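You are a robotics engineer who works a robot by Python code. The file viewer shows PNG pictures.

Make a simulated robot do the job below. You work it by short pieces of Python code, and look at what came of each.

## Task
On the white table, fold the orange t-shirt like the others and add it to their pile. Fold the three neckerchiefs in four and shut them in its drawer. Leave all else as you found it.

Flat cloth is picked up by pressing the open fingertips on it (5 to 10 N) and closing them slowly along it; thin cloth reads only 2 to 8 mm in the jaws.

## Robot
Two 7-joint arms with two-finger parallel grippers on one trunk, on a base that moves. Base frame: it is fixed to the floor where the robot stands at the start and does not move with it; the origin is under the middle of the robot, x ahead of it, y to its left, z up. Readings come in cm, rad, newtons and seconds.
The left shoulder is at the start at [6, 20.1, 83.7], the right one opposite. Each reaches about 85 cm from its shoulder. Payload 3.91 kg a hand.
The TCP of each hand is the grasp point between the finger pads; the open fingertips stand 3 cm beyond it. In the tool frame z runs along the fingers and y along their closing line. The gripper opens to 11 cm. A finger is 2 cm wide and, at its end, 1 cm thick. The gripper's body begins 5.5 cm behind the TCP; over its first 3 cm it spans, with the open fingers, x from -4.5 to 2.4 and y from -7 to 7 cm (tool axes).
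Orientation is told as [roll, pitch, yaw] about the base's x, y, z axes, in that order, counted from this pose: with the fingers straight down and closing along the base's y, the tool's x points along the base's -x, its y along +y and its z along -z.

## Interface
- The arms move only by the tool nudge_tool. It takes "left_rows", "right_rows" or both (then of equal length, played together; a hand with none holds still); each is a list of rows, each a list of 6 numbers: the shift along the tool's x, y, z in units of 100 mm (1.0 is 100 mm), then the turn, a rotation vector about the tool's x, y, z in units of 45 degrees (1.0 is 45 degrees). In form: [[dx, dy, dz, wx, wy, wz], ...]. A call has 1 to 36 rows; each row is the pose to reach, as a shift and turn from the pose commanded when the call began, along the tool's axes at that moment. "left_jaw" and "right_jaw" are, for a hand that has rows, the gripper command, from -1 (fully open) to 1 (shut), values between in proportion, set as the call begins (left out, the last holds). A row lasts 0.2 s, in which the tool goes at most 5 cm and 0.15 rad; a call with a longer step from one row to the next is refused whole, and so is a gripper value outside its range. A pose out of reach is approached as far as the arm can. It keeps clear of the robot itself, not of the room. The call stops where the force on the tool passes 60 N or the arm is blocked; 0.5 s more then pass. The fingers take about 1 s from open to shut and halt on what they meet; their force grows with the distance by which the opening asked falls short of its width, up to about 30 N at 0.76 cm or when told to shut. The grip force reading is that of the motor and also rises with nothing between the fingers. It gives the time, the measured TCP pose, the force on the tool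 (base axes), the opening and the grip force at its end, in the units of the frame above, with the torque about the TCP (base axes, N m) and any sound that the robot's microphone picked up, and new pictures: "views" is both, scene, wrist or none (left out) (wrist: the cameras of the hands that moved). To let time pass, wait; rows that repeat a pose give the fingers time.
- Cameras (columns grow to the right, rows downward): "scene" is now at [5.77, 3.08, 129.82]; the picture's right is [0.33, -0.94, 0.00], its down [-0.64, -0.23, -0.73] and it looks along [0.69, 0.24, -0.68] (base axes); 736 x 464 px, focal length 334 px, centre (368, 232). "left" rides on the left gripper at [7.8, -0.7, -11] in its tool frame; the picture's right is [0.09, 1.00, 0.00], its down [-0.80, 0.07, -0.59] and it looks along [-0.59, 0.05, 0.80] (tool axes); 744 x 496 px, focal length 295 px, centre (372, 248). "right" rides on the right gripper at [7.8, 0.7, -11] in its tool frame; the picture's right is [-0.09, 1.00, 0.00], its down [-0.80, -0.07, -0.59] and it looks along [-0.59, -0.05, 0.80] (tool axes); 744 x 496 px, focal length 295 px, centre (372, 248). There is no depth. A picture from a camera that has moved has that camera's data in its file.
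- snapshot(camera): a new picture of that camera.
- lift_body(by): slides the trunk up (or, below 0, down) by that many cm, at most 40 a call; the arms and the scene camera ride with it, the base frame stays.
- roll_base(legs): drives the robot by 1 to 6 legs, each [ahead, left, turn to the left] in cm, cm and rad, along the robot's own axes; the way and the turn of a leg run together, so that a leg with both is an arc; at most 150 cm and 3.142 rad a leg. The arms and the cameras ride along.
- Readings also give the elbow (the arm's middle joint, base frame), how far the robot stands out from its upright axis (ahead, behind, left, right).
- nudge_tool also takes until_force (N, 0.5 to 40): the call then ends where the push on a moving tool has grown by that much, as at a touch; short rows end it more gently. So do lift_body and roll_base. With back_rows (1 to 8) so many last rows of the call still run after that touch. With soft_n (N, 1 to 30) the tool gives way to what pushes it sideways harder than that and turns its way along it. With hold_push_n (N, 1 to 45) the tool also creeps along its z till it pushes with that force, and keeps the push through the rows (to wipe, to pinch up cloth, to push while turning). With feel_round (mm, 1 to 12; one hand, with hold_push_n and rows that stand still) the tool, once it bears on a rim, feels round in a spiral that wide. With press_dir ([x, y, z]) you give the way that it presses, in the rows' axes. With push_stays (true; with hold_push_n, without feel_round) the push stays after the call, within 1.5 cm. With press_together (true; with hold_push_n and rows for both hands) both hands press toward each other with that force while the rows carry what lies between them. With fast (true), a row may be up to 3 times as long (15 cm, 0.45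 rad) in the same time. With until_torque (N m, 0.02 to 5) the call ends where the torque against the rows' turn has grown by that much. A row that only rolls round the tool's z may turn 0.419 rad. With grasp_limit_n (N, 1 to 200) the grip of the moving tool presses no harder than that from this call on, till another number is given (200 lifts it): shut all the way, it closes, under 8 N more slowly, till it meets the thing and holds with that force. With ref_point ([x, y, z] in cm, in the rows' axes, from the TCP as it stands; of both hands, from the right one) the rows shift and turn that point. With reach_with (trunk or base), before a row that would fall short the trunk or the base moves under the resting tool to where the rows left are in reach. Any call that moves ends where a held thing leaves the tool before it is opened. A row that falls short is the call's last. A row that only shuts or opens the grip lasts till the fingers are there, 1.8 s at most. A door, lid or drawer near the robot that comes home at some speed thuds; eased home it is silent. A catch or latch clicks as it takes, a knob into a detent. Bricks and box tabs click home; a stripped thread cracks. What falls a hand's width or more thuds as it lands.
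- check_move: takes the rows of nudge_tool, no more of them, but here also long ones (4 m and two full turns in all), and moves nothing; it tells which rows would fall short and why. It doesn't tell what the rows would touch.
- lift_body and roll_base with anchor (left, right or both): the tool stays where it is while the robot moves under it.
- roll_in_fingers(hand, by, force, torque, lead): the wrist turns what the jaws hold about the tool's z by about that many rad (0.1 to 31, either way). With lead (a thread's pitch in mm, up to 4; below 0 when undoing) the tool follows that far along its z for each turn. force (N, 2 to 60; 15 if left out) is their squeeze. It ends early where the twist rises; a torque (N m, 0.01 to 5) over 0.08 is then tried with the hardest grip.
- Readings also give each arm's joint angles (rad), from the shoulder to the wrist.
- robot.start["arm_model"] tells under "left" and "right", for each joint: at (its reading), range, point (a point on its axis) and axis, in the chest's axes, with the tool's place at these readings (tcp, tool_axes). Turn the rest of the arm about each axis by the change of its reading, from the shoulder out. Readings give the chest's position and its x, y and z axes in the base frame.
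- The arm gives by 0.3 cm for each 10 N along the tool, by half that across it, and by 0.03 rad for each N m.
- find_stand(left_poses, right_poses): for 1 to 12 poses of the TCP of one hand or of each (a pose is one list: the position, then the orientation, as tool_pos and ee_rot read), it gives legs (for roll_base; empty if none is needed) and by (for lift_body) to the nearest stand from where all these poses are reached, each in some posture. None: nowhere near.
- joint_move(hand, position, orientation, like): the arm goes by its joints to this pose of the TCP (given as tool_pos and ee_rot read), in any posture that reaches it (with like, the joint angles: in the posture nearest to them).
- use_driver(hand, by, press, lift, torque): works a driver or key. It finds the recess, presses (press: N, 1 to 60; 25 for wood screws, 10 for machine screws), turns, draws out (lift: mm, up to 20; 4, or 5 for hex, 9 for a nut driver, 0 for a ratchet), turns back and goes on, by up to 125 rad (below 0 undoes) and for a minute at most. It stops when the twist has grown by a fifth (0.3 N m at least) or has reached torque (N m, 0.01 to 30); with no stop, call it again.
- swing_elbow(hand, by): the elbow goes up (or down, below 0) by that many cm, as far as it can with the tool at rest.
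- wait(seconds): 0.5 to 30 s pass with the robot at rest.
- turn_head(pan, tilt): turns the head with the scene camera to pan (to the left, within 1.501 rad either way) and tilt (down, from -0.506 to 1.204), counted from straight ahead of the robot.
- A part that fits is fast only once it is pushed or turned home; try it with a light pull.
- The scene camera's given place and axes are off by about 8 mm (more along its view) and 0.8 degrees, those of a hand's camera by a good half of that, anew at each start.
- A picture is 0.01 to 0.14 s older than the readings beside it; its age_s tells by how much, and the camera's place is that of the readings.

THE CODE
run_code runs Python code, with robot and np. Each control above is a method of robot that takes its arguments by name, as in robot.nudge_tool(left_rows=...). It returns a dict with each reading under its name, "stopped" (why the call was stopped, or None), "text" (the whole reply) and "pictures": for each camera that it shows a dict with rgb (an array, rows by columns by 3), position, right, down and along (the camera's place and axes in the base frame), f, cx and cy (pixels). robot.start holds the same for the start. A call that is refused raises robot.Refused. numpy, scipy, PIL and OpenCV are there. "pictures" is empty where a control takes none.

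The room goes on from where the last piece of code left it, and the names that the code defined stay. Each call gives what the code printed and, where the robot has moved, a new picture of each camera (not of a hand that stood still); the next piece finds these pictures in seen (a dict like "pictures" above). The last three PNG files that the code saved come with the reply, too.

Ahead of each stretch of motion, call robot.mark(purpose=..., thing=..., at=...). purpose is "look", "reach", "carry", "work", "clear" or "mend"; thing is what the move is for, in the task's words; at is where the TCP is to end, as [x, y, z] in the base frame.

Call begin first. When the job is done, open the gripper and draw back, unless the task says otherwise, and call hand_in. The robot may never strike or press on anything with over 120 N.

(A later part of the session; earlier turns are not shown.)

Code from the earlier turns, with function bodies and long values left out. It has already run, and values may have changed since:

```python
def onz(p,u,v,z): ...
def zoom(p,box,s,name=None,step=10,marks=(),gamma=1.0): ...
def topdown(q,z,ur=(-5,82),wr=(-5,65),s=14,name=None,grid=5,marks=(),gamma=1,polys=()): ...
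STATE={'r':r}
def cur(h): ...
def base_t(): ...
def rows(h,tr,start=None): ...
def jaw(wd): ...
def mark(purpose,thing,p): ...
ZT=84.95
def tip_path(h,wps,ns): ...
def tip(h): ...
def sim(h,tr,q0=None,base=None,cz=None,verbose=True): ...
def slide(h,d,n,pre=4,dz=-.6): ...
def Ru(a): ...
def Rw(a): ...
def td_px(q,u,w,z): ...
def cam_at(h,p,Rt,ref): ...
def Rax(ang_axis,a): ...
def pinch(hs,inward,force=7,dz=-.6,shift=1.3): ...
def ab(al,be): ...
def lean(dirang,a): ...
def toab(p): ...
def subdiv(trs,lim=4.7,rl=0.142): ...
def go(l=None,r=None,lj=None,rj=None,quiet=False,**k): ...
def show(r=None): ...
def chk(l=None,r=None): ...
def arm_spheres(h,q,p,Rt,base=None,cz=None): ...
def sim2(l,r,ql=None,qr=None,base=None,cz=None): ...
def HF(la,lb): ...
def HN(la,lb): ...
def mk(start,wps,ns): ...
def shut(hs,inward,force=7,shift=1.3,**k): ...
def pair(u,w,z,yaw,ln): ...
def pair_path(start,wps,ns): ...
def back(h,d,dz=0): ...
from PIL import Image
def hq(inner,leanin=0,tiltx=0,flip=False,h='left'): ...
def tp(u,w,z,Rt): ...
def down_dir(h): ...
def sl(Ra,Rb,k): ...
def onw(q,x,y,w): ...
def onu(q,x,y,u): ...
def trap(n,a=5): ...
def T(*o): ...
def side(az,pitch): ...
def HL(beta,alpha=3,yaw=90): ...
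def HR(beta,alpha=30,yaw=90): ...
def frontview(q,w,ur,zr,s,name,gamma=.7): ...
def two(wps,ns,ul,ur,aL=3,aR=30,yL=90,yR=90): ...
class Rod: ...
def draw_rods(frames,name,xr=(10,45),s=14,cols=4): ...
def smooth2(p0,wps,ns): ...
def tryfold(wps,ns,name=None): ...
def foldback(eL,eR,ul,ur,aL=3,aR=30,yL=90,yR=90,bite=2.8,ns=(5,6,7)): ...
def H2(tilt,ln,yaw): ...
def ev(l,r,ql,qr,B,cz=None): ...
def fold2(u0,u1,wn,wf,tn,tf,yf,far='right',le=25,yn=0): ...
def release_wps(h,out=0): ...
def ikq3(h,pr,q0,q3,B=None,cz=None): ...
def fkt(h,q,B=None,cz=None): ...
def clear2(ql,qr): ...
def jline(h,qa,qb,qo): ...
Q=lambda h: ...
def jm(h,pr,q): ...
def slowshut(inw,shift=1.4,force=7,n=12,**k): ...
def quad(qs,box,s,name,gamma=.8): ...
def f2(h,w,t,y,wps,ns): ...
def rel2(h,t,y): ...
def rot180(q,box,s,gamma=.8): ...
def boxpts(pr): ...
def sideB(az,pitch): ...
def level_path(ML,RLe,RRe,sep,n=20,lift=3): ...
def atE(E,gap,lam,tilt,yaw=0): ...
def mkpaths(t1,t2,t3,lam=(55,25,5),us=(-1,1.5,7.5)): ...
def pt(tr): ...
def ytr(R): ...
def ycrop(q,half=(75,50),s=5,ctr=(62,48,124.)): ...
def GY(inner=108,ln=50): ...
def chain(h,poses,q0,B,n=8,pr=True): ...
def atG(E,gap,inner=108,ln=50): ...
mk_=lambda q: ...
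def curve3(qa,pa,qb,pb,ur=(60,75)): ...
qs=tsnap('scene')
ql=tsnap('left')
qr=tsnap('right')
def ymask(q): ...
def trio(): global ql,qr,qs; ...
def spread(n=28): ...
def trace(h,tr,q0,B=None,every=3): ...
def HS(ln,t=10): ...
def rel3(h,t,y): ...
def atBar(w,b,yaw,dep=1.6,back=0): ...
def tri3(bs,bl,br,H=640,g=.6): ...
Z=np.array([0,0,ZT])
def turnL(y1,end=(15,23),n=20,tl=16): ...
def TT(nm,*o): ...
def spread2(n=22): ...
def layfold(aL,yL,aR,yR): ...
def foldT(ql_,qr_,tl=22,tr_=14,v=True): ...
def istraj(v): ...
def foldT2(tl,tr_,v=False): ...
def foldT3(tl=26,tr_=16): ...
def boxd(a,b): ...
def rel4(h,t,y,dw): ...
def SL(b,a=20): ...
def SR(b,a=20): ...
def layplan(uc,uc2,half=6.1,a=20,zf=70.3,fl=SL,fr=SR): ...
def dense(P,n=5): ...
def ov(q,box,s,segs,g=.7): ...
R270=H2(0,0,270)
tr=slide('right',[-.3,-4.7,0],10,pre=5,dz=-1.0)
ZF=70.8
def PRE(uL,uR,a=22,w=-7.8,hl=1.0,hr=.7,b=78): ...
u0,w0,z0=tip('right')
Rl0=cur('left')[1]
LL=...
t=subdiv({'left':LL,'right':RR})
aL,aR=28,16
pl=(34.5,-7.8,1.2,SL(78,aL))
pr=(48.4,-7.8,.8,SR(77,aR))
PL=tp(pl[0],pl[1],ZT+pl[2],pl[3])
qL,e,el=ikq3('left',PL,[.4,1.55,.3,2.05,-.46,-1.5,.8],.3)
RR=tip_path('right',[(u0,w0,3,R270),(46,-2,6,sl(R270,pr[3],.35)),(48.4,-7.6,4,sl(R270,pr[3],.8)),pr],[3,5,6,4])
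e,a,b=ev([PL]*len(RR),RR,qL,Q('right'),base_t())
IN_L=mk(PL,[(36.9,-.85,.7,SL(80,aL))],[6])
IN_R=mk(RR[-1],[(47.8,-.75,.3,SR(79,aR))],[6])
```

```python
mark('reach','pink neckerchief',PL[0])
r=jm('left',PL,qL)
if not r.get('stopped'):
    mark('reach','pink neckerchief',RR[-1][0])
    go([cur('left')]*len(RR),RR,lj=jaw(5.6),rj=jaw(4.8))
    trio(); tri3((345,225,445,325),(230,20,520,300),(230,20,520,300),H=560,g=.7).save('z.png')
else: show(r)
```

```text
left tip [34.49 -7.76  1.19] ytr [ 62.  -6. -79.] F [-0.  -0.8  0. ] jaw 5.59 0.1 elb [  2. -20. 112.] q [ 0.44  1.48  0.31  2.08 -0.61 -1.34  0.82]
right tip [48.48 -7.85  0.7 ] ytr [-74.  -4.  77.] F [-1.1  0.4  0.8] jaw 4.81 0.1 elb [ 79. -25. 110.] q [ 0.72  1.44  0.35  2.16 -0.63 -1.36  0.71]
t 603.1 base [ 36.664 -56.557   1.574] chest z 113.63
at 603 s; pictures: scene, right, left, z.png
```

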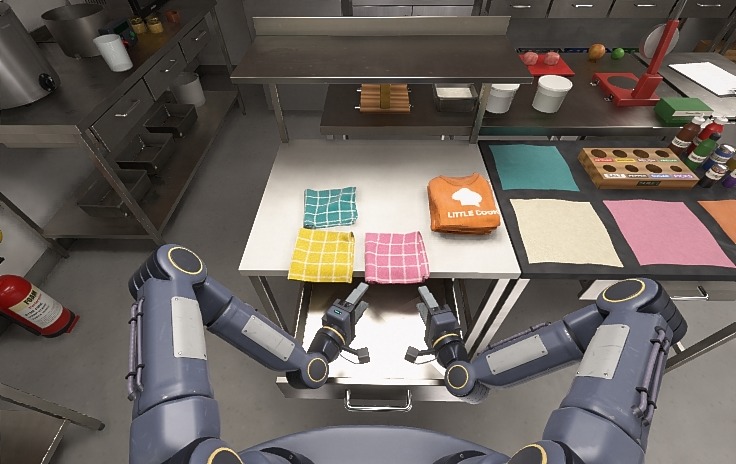

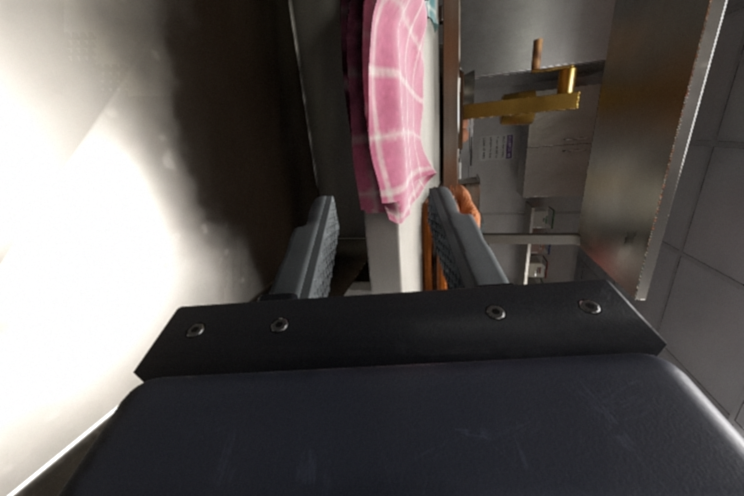

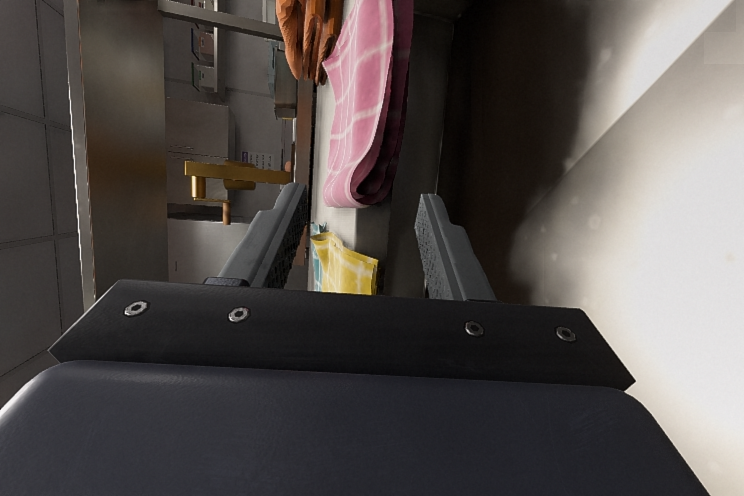

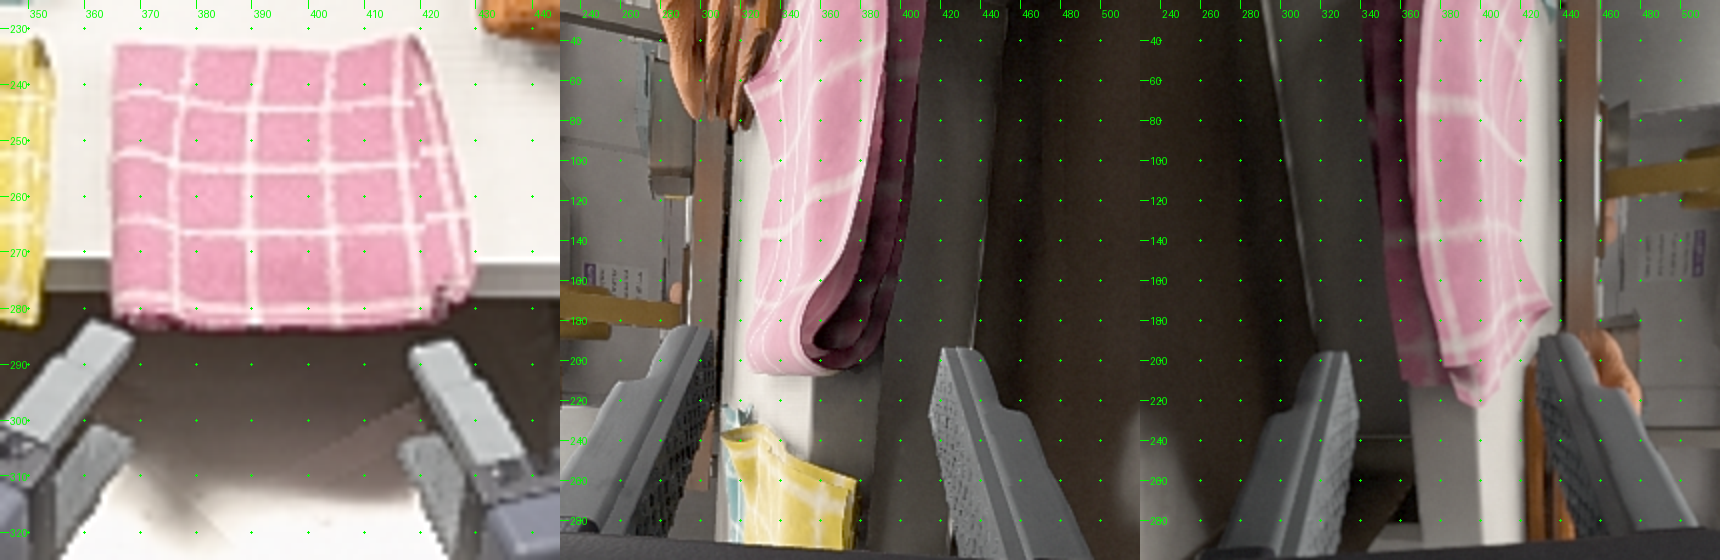

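```python
a=zoom(qr,(330,0,450,240),4,None,step=20,gamma=.5); b=zoom(ql,(310,0,430,240),4,None,step=20,gamma=.5); c=zoom(qs,(395,250,445,300),10,None,step=10,gamma=.9)
M=Image.new('RGB',(1460,960)); M.paste(a,(0,0)); M.paste(b,(480,0)); M.paste(c,(960,0)); M.save('z.png')
print(T((qr,361,210),(qs,421.5,283))-Z)
print(T((qr,381.5,203),(qs,422.5,281))-Z)
print(T((qr,399,223),(qs,429.5,277))-Z)
print([ (onw(ql,*px,-3.3)-Z).round(1) for px in((349,195),(388,185),(404,100),(390,50))])
```

```text
[49.69 -2.31 82.69] [[-0.2, -3.2], [0.9, 0.2]]
[49.689 -2.313 -2.256]
[49.43 -2.71 84.39] [[0.0, 0.9], [-0.2, -0.1]]
[49.433 -2.71  -0.561]
[51.15 -2.11 85.44] [[0.0, 1.5], [-0.4, -0.1]]
[51.149 -2.113  0.494]
[array([35.2, -3.3,  1.3]), array([36.1, -3.3, -1.3]), array([41.6, -3.3, -1.9]), array([44.3, -3.3, -0.7])]
at 603 s; pictures: z.png
```

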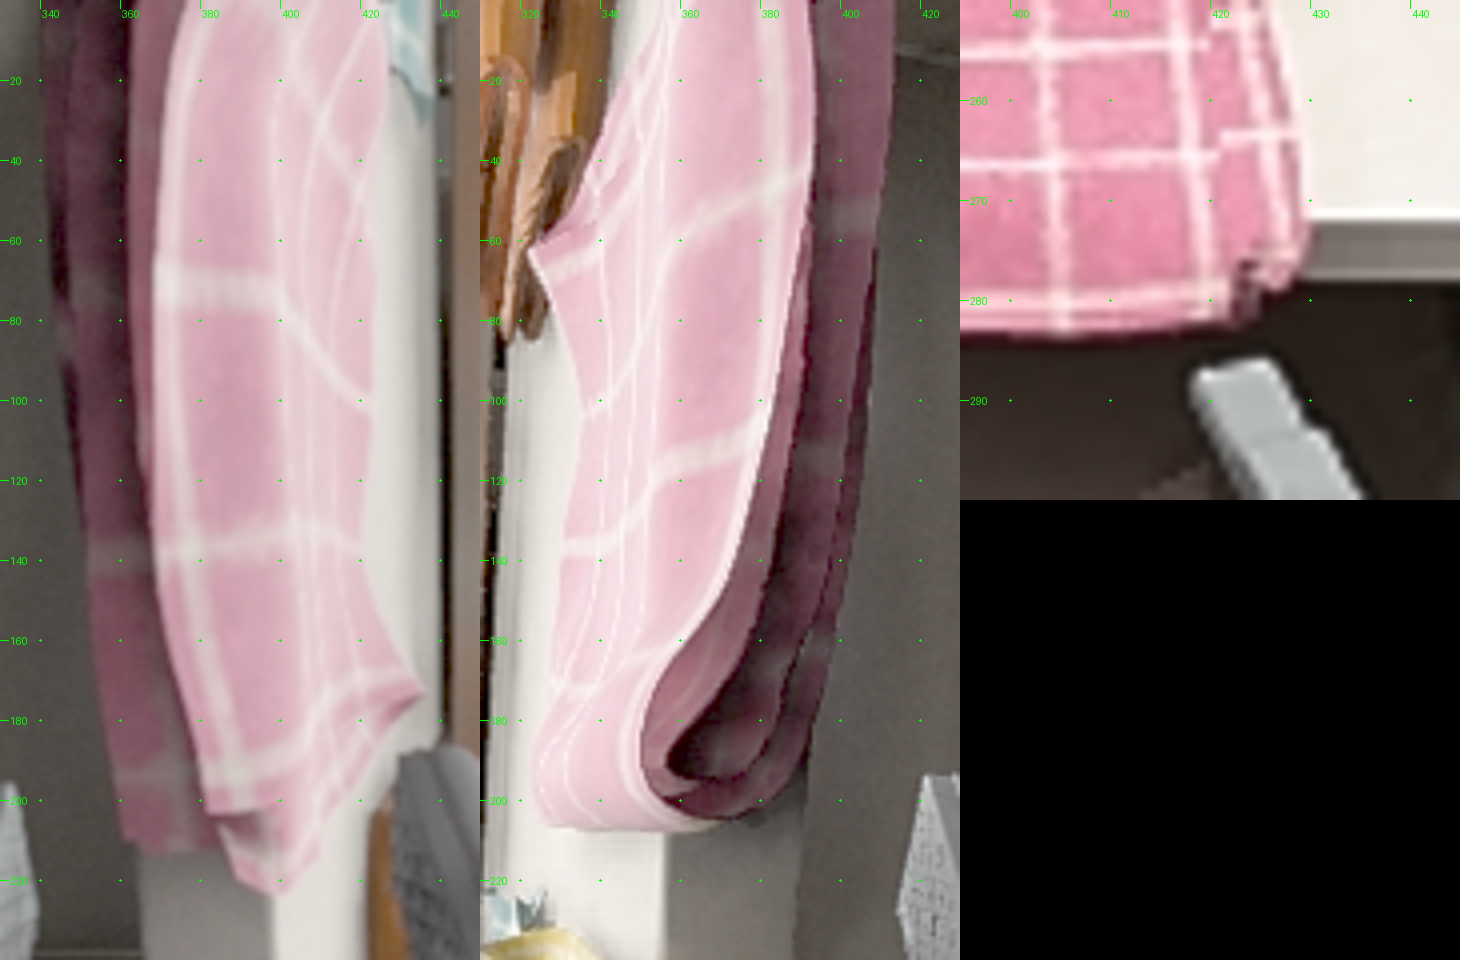

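```python
LL=tip_path('left',[(35.2,-5.4,.25,SL(79,aL)),(37.0,-1.05,.15,SL(80,aL))],[2,4]); RR=tip_path('right',[(48.1,-5.4,-.65,SR(77,aR)),(47.7,-.95,-.85,SR(77,aR))],[2,4])
sim('right',RR); sim('left',LL); print(ev(LL,RR,Q('left'),Q('right'),base_t())[0])
mark('reach','pink neckerchief',RR[-1][0])
go(LL,RR)
trio(); quad([ql,qr],(270,90,480,290),3.6,'a.png',gamma=.5)
```

```text
right ikerr 0.00 reach 32..37 dq 0.06 j6 -1.33..-1.19 {'panel': (2.6, 'wrist', 2), 'wallR': (1.8, 'body', 0)} q [ 0.64  1.45  0.41  1.93 -0.57 -1.19  0.79]
left ikerr 0.00 reach 35..40 dq 0.06 j6 -1.31..-1.19 {'panel': (2.5, 'wrist', 1)} q [ 0.37  1.52  0.37  1.83 -0.58 -1.19  0.89]
{'err': 0.0, 'reach': 40, 'arms': (1.3, 'cam', 'cam', 5), 'j7': array([0.89, 0.79]), 'q2': array([1.52, 1.46]), 'dq': 0.05}
left tip [37.02 -1.06  0.26] ytr [ 62.  -5. -81.] F [-0.  -0.8  0. ] jaw 5.59 0.1 elb [  4. -19. 111.] q [ 0.37  1.52  0.37  1.84 -0.58 -1.2   0.89]
right tip [47.65 -1.02 -0.78] ytr [-74.  -4.  78.] F [-1.   0.9  0.9] jaw 4.81 0.0 elb [ 77. -24. 110.] q [ 0.65  1.45  0.42  1.95 -0.57 -1.2   0.78]
t 604.8 base [ 36.664 -56.557   1.574] chest z 113.63
at 605 s; pictures: scene, right, left, a.png
```

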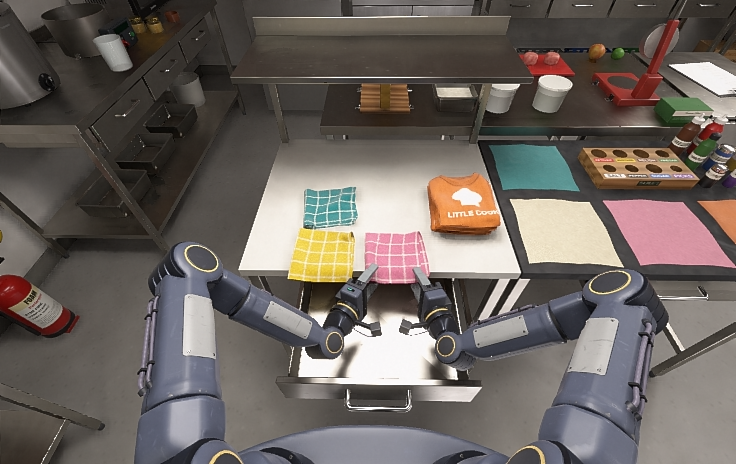

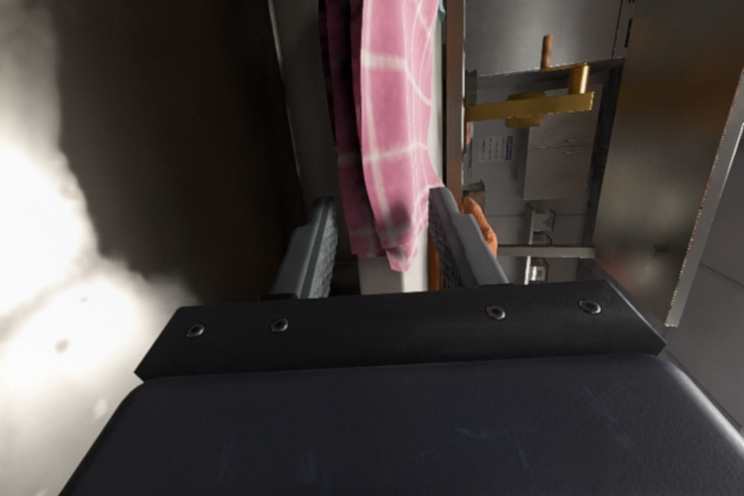

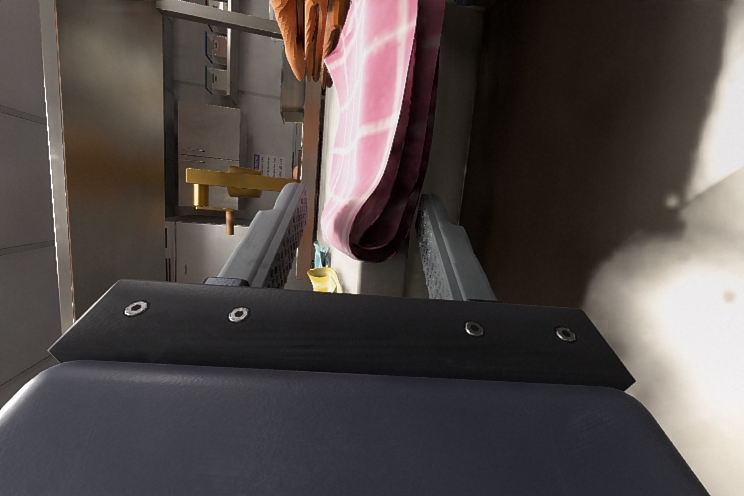

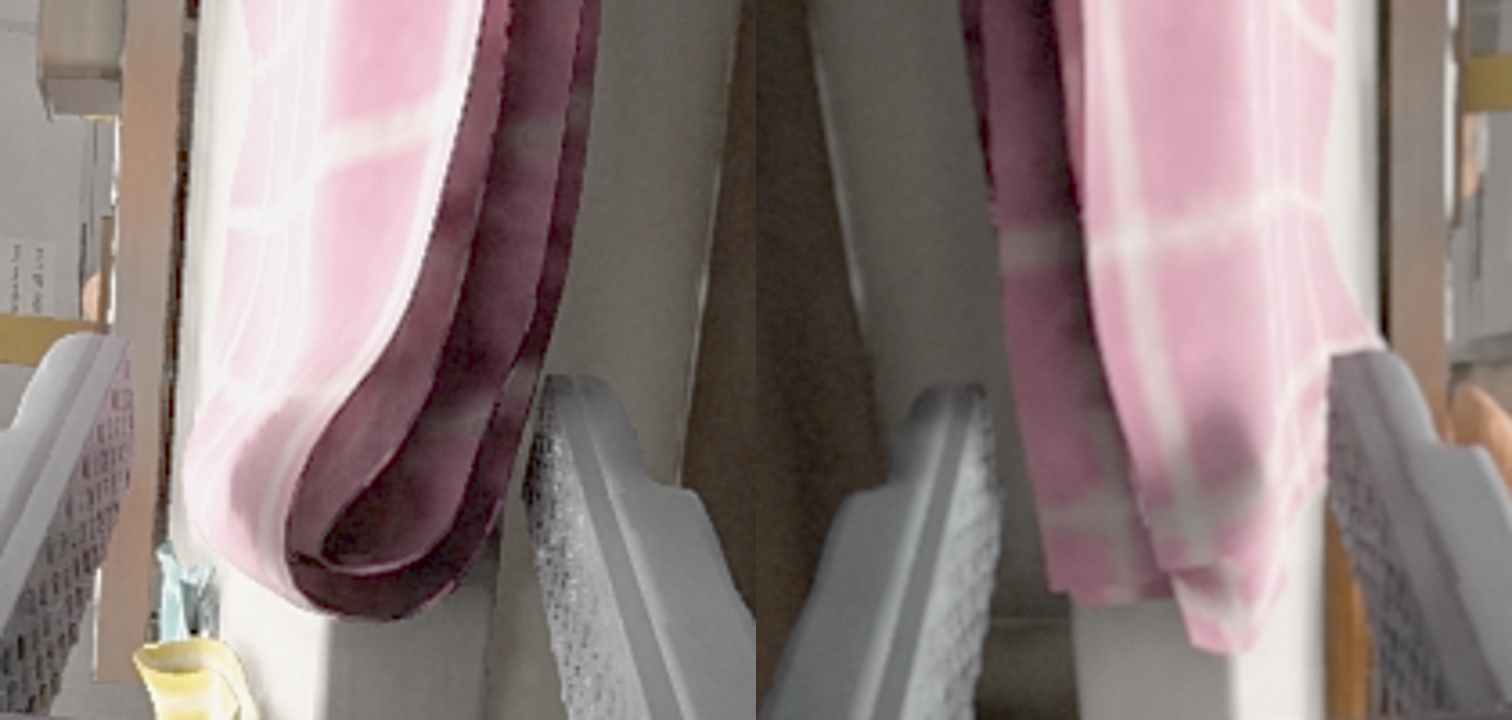

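```python
LL=tip_path('left',[(36.9,-1.3,.7,SL(80,aL))],[1]); RR=tip_path('right',[(47.75,-1.65,.5,SR(78,aR))],[1])
mark('reach','pink neckerchief',RR[-1][0])
go(LL,RR,lj=jaw(2.4),rj=jaw(2.0))
trio(); quad([ql,qr],(270,90,480,290),3.6,'a.png',gamma=.5)
```

```text
left tip [36.9  -1.35  0.64] ytr [ 62.  -4. -81.] F [-0.4 -0.9  0. ] jaw 2.59 0.1 elb [  4. -19. 112.] q [ 0.37  1.5   0.37  1.87 -0.57 -1.2   0.87]
right tip [47.8  -1.63  0.48] ytr [-74.  -3.  79.] F [-0.7  0.9  0.8] jaw 2.33 0.1 elb [ 77. -24. 111.] q [ 0.65  1.44  0.42  1.99 -0.58 -1.23  0.77]
t 606.0 base [ 36.664 -56.557   1.574] chest z 113.63
at 606 s; pictures: scene, right, left, a.png
```

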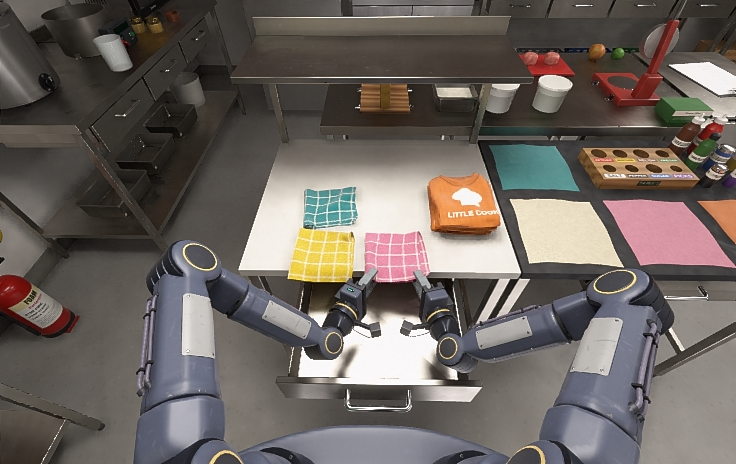

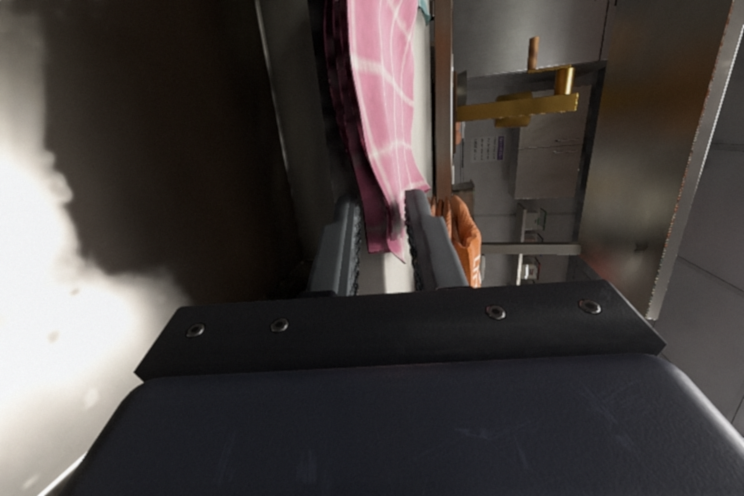

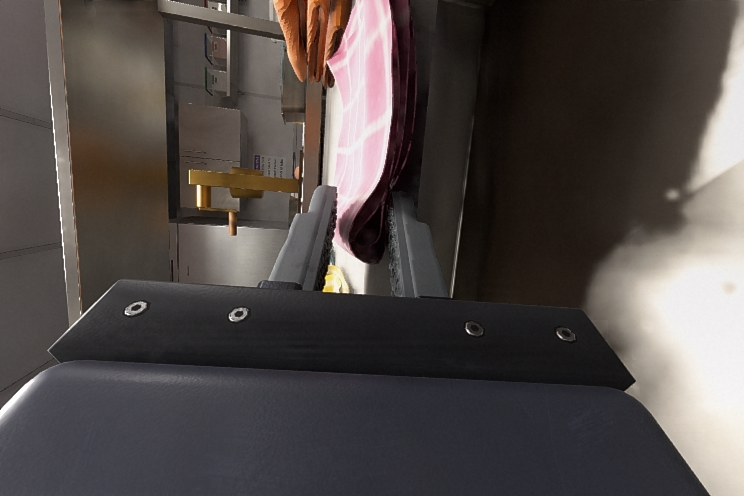

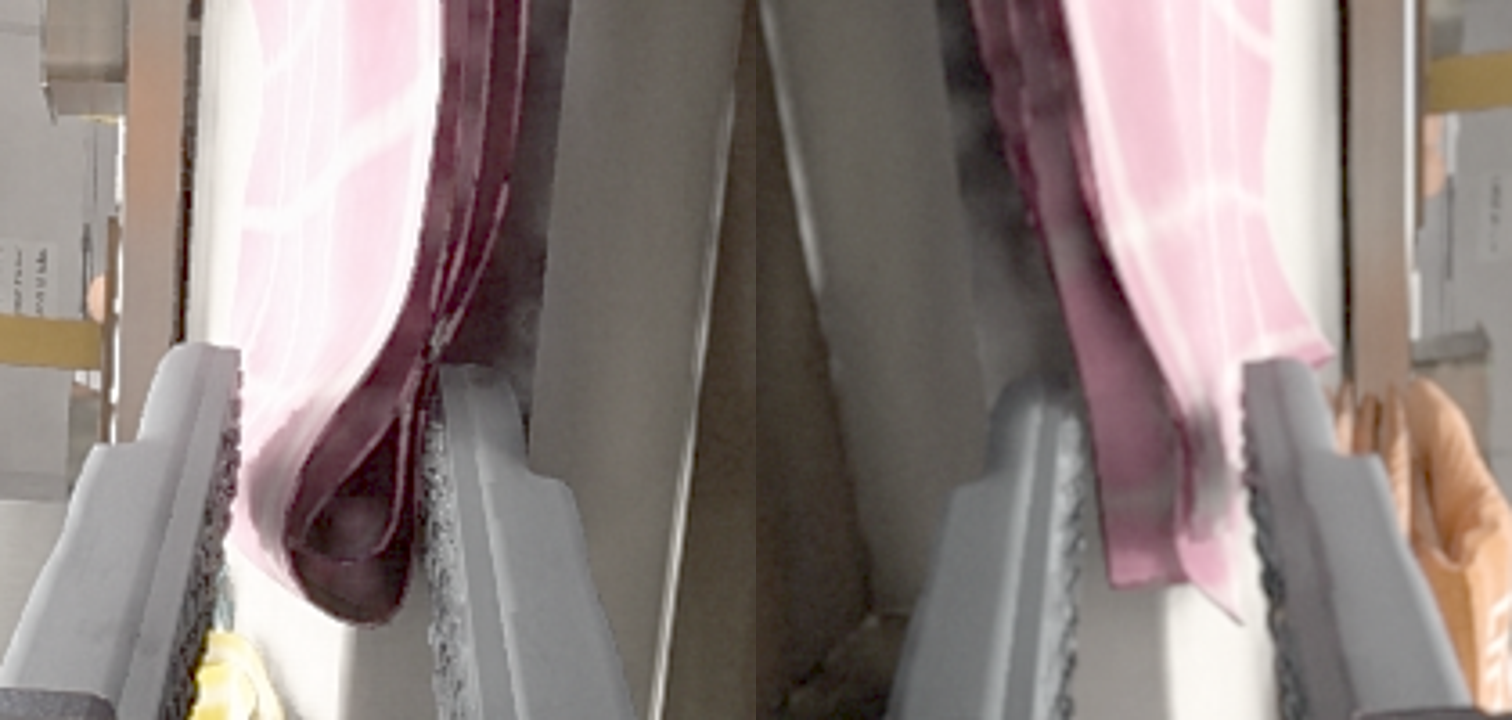

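```python
LL=tip_path('left',[(37.0,-.78,.6,SL(81,aL))],[1]); RR=tip_path('right',[(47.6,-.68,.65,SR(80,aR))],[1])
LL+=LL*5; RR+=RR*5
go(LL,RR,lj=1,rj=1,grasp_limit_n=7.5)
trio(); tri3((345,225,445,325),(270,90,480,290),(270,90,480,290),H=560,g=.6).save('z.png')
```

```text
left tip [37.02 -0.78  0.56] ytr [ 62.  -4. -82.] F [ 0.6 -0.7  0. ] jaw 1.33 1.9 elb [  4. -19. 111.] q [ 0.37  1.52  0.38  1.84 -0.59 -1.21  0.88]
right tip [47.59 -0.7   0.59] ytr [-74.  -3.  80.] F [-1.   0.5  0.9] jaw 0.48 8.7 elb [ 77. -24. 111.] q [ 0.64  1.45  0.42  1.95 -0.6  -1.23  0.77]
t 608.1 base [ 36.664 -56.557   1.574] chest z 113.63
at 608 s; pictures: scene, right, left, z.png
```

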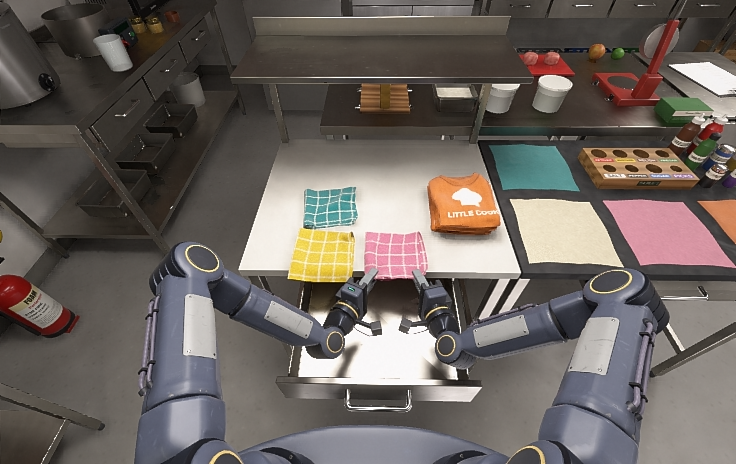

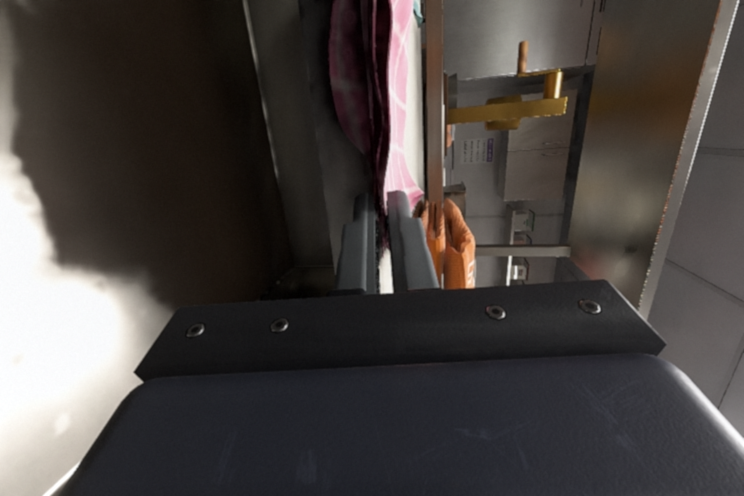

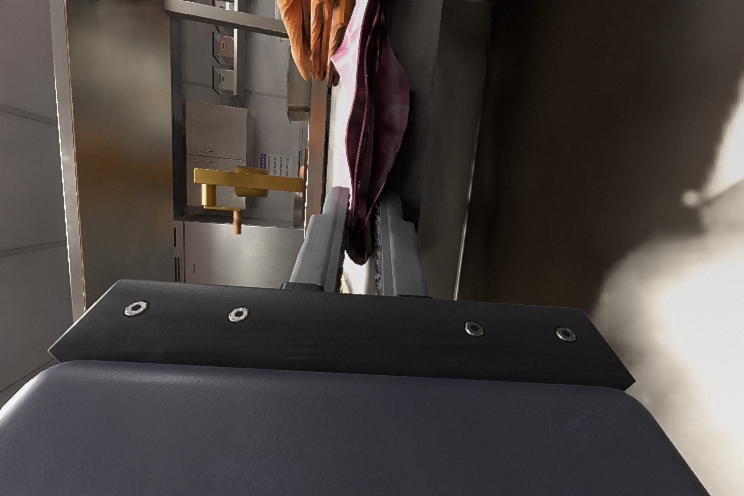

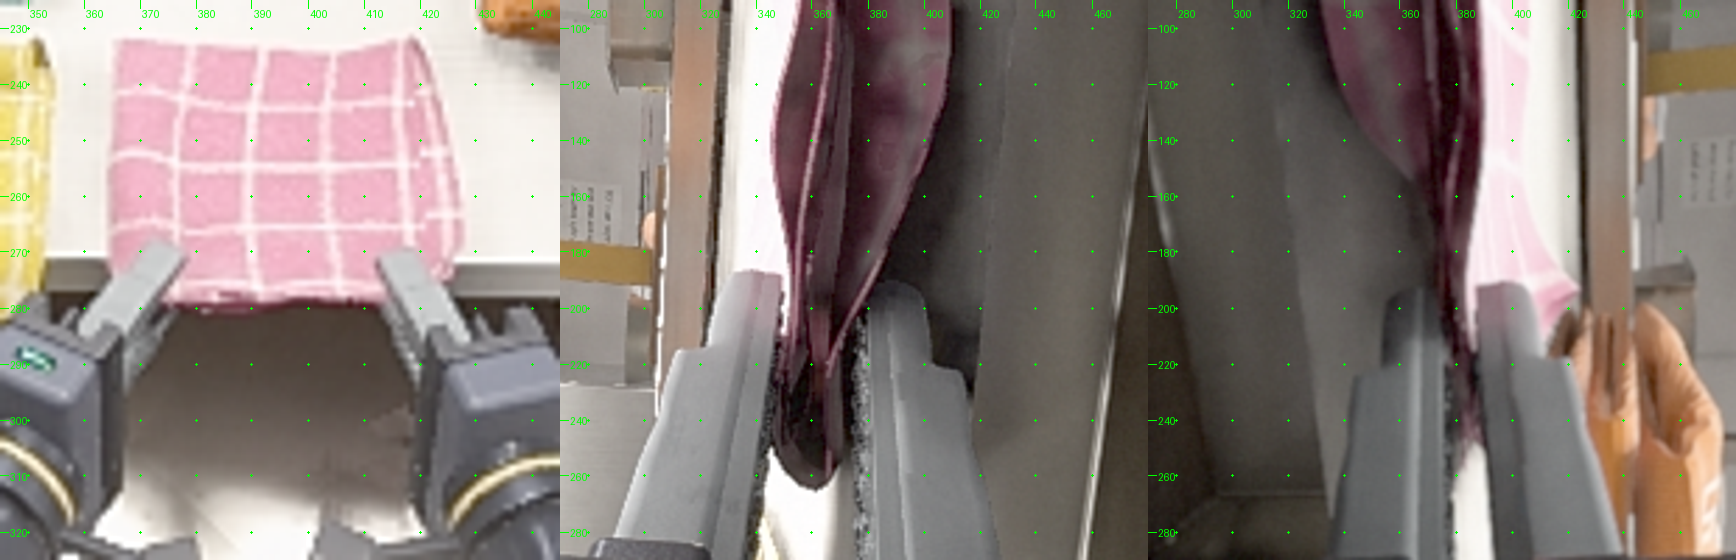

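```python
go([cur('left')]*3,[cur('right')]*3,lj=1,rj=1,grasp_limit_n=20)
def both(W,ns,aL,aR):
    """W: (du from now, w, z above the table, beta) for the pair"""
    tl,tr_=tip('left'),tip('right'); dw=(tl[1]-tr_[1])/2
    return (tip_path('left',[(tl[0]+du,w+dw,z,SL(b,aL)) for du,w,z,b in W],ns),tip_path('right',[(tr_[0]+du,w-dw,z,SR(b,aR)) for du,w,z,b in W],ns))
def chk2(LL,RR):
    print(ev(LL,RR,Q('left'),Q('right'),base_t())[0]); sim('left',LL); sim('right',RR)
    t=subdiv({'left':LL,'right':RR}); c=robot.check_move(left_rows=rows('left',t['left']),right_rows=rows('right',t['right']))['text']; print(len(t['left']),c[:400]); return 'every row' in c
LL,RR=both([(0,-1.0,2.5,74),(0,-1.8,8,56),(0,-3.2,13.6,38),(-1,-7,14,27)],[3,5,6,5],aL,aR)
ok=chk2(LL,RR)
if ok and STATE['r']['left_gripper_width']<.8:
    mark('carry','pink neckerchief',RR[-1][0])
    go(LL,RR)
    trio(); zoom(qs,(290,170,490,330),6,'s.png',step=20)
```

```text
left tip [37.   -0.71  0.56] ytr [ 62.  -4. -82.] F [ 0.4 -1.1  0.3] jaw 0.33 19.0 elb [  4. -19. 111.] q [ 0.37  1.52  0.38  1.84 -0.59 -1.2   0.88]
right tip [47.63 -0.72  0.63] ytr [-74.  -3.  80.] F [-1.   0.5  1.1] jaw 0.44 16.8 elb [ 77. -24. 111.] q [ 0.65  1.44  0.42  1.95 -0.6  -1.23  0.77]
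t 610.0 base [ 36.664 -56.557   1.574] chest z 113.63
{'err': 0.0, 'reach': 39, 'arms': (1.1, 'cam', 'cam', 0), 'j7': array([0.91, 0.77]), 'q2': array([1.48, 1.42]), 'dq': 0.32}
left ikerr 0.00 reach 34..39 dq 0.10 j6 -1.16..0.12 {} q [-0.29  0.62 -0.04  1.99  0.76  0.12  0.91]
right ikerr 0.00 reach 31..36 dq 0.32 j6 -1.20..0.30 {'wallR': (2.8, 'body', 0)} q [-0.72  0.62 -0.71  2.04  1.09  0.3   0.62]
19 every row is in reach
left tip [35.95 -7.07 14.07] ytr [ 76. -25. -30.] F [ 0.8 -0.1  0.1] jaw 0.33 18.4 elb [ 12. -32. 142.] q [-0.3   0.61 -0.04  2.    0.76  0.12  0.9 ]
right tip [46.58 -6.98 13.97] ytr [-82. -14.  28.] F [-1.1  0.2  0. ] jaw 0.41 16.5 elb [ 55. -36. 144.] q [-0.71  0.6  -0.7   2.05  1.06  0.29  0.63]
t 614.2 base [ 36.664 -56.557   1.574] chest z 113.58
at 614 s; pictures: scene, right, left, s.png
```

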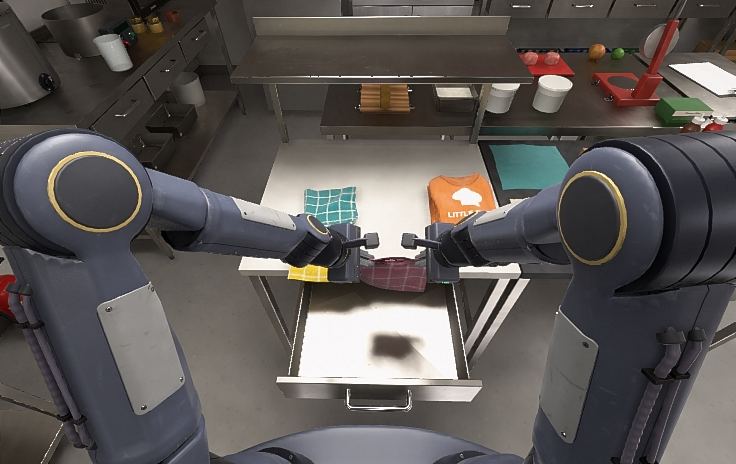

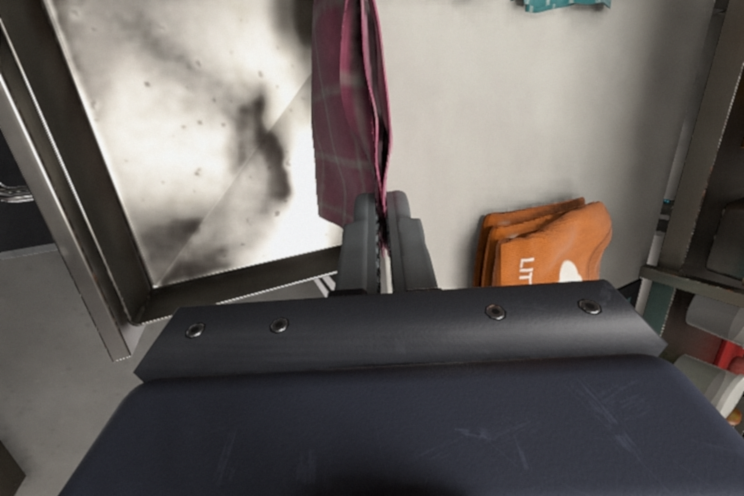

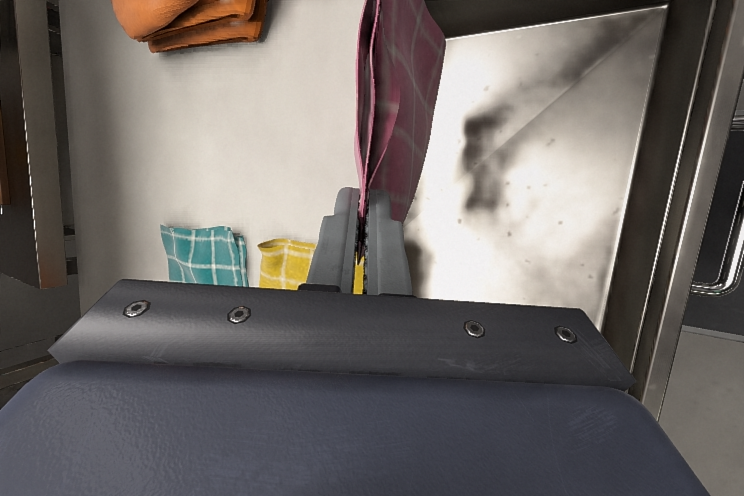

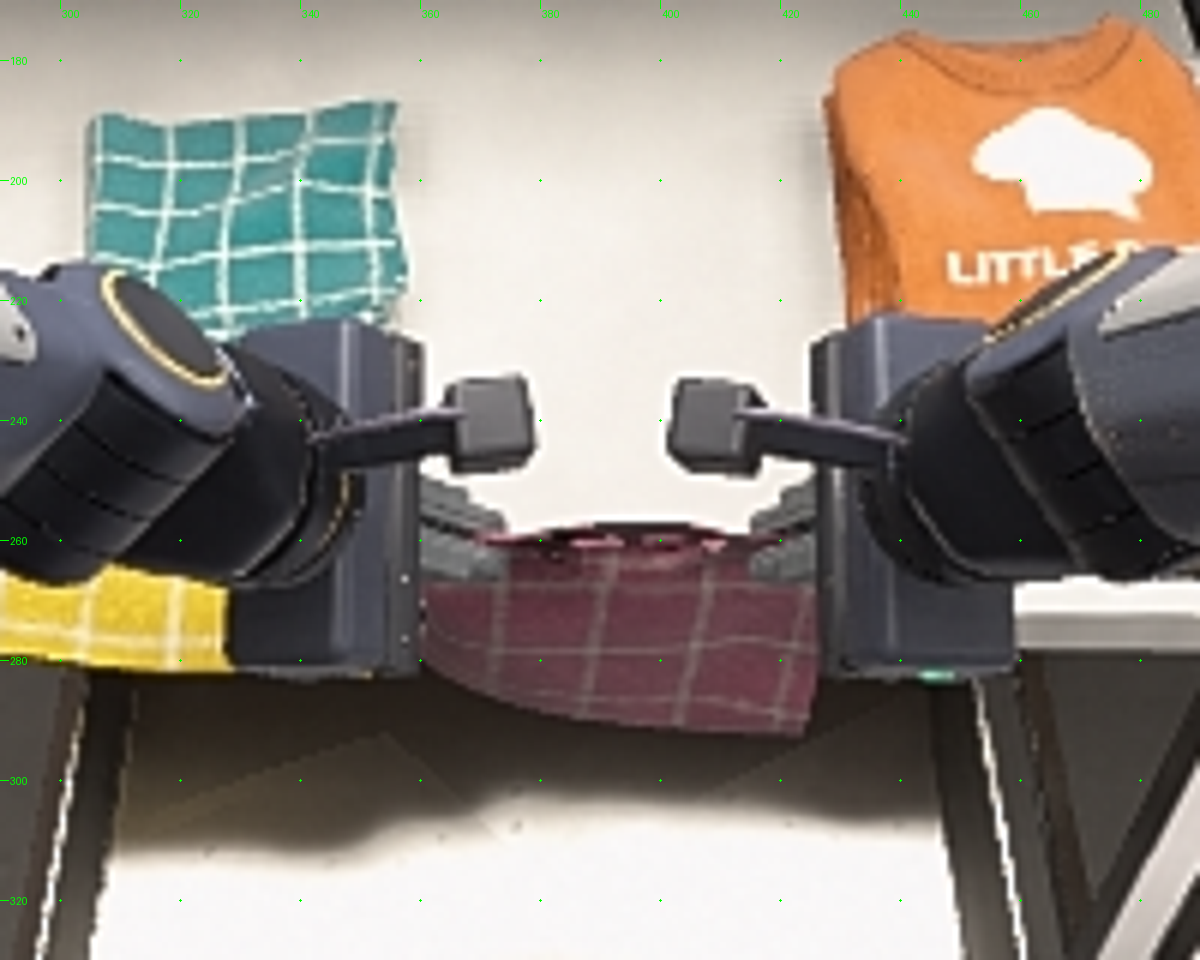

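```python
print(T((qs,424,293),(qr,319,216),(ql,445,41)))
print([onz(qs,360,273,z).round(1) for z in(85.5,86.5)], [onz(ql,403,220,z).round(1) for z in(85.5,86.5)])
hF=ZF-ZT
W=[(-2.5,-7.2,8,27),(-4.3,-6,2,28),(-4.3,-5.3,hF+13.6,28)]
LL,RR=both(W,[4,4,3],aL,aR); chk2(LL,RR)
W2=W+[(-4.3,-8.3,hF+10.6,25),(-4.3,-12.5,hF+6.3,17),(-4.3,-16.4,hF+2.2,8)]
L2,R2=both(W2,[4,4,3,4,5,6],aL,aR); chk2(L2,R2)
print(trace('right',R2,Q('right'),every=3)); print(trace('left',L2,Q('left'),every=3))
```

```text
[49.33 -7.52 86.99] [[0.9, -1.4], [-0.9, 0.9], [2.5, 4.9]]
[49.33  -7.515 86.994]
[array([33. , -1.2, 85.5]), array([33. , -1.9, 86.5])] [array([34.9, -4.6, 85.5]), array([34.9, -5. , 86.5])]
{'err': 0.0, 'reach': 38, 'arms': (1.2, 'cam', 'cam', 10), 'j7': array([0.85, 0.55]), 'q2': array([1.05, 1.01]), 'dq': 0.31}
left ikerr 0.00 reach 35..38 dq 0.11 j6 -0.21..0.07 {} q [ 0.33  1.05  0.41  1.91  0.5  -0.21  0.67]
right ikerr 0.00 reach 34..37 dq 0.31 j6 -0.39..0.23 {} q [ 0.14  1.01  0.31  1.94  0.83 -0.39  0.53]
11 every row is in reach
{'err': 0.0, 'reach': 38, 'arms': (1.2, 'cam', 'cam', 25), 'j7': array([0.85, 0.57]), 'q2': array([1.27, 1.24]), 'dq': 0.31}
left ikerr 0.00 reach 35..38 dq 0.11 j6 -0.26..0.07 {'panel': (1.6, 'body', 25), 'wallL': (3.9, 'body', 25)} q [ 0.33  1.27  0.25  1.91  0.56 -0.14  0.69]
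right ikerr 0.00 reach 34..37 dq 0.31 j6 -0.45..0.23 {'panel': (1.7, 'body', 25)} q [ 0.13  1.24  0.18  1.93  0.93 -0.29  0.52]
26 every row is in reach
   0 [-0.64  0.63 -0.6   2.05  1.14  0.23  0.55] [ 55. -35. 143.] 0.0
   3 [-0.13  0.69  0.04  2.05  1.27 -0.14  0.28] [ 63. -29. 139.] 0.0
   6 [ 0.06  0.88  0.27  2.    0.96 -0.33  0.49] [ 66. -25. 133.] 0.0
   9 [ 0.12  0.99  0.31  1.95  0.85 -0.38  0.52] [ 66. -23. 130.] 0.0
   12 [ 0.16  1.05  0.32  1.95  0.8  -0.41  0.54] [ 67. -22. 128.] 0.0
   15 [ 0.19  1.1   0.33  1.98  0.77 -0.44  0.57] [ 67. -21. 126.] 0.0
   18 [ 0.19  1.15  0.3   1.98  0.8  -0.41  0.57] [ 67. -20. 125.] 0.0
   21 [ 0.17  1.19  0.26  1.97  0.84 -0.37  0.55] [ 66. -20. 123.] 0.0
   24 [ 0.15  1.23  0.21  1.94  0.91 -0.31  0.53] [ 65. -19. 123.] 0.0
   25 [ 0.13  1.24  0.18  1.93  0.93 -0.29  0.52] [ 64. -19. 122.] 0.0
(array([ 0.133,  1.245,  0.183,  1.934,  0.932, -0.288,  0.517]), np.float64(0.31), np.float64(0.0))
   0 [-0.19  0.65  0.05  2.    0.76  0.07  0.85] [ 11. -31. 140.] 0.0
   3 [ 0.08  0.77  0.27  2.02  0.69 -0.07  0.75] [  6. -27. 136.] 0.0
   6 [ 0.26  0.92  0.38  1.98  0.57 -0.17  0.7 ] [  3. -25. 131.] 0.0
   9 [ 0.32  1.02  0.4   1.93  0.51 -0.2   0.67] [  2. -23. 127.] 0.0
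   12 [ 0.34  1.08  0.41  1.92  0.49 -0.22  0.67] [  2. -23. 125.] 0.0
   15 [ 0.38  1.13  0.4   1.96  0.47 -0.26  0.67] [  1. -22. 123.] 0.0
   18 [ 0.37  1.18  0.37  1.96  0.49 -0.24  0.67] [  1. -22. 122.] 0.0
   21 [ 0.36  1.22  0.32  1.94  0.51 -0.2   0.68] [  2. -21. 121.] 0.0
   24 [ 0.34  1.26  0.27  1.92  0.55 -0.16  0.69] [  3. -20. 120.] 0.0
   25 [ 0.33  1.27  0.25  1.91  0.56 -0.14  0.69] [  3. -20. 119.] 0.0
(array([ 0.329,  1.272,  0.252,  1.914,  0.557, -0.136,  0.692]), np.float64(0.11), np.float64(0.0))
at 615 s; pictures: scene
```

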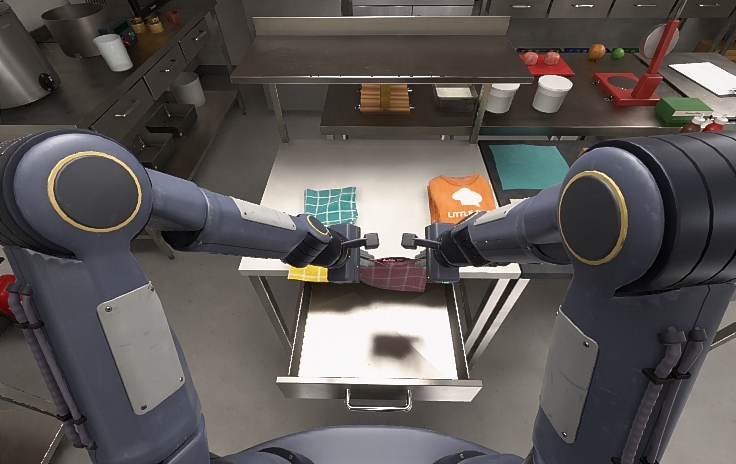

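```python
W=[(-1.2,-8.2,8.5,17),(-2.6,-7.2,3,19),(-2.7,-4.7,hF+14.3,29)]
LL,RR=both(W,[5,4,4],aL,aR)
if chk2(LL,RR):
    mark('carry','pink neckerchief',RR[-1][0])
    go(LL,RR)
    trio(); zoom(qs,(290,230,490,390),6,'s.png',step=20,gamma=.7)
```

```text
{'err': 0.0, 'reach': 38, 'arms': (1.2, 'cam', 'cam', 12), 'j7': array([0.94, 0.75]), 'q2': array([1.06, 0.99]), 'dq': 0.4}
left ikerr 0.00 reach 36..38 dq 0.10 j6 -0.24..0.25 {} q [ 0.3   1.06  0.43  1.9   0.57 -0.24  0.61]
right ikerr 0.00 reach 34..37 dq 0.40 j6 -0.40..0.43 {} q [ 0.22  0.99  0.37  1.95  0.85 -0.4   0.44]
13 every row is in reach
left tip [33.2  -4.71  0.1 ] ytr [ 76. -24. -32.] F [ 0.6 -0.5 -0.2] jaw 0.33 17.8 elb [  3. -23. 126.] q [ 0.29  1.05  0.43  1.91  0.55 -0.25  0.64]
right tip [43.82 -4.59  0.16] ytr [-82. -14.  30.] F [-0.7  0.4 -0.1] jaw 0.41 16.3 elb [ 46. -26. 134.] q [-0.6   1.08 -0.63  1.96  2.27  0.44 -0.42]
t 618.2 base [ 36.664 -56.557   1.574] chest z 113.56
at 618 s; pictures: scene, right, left, s.png
```

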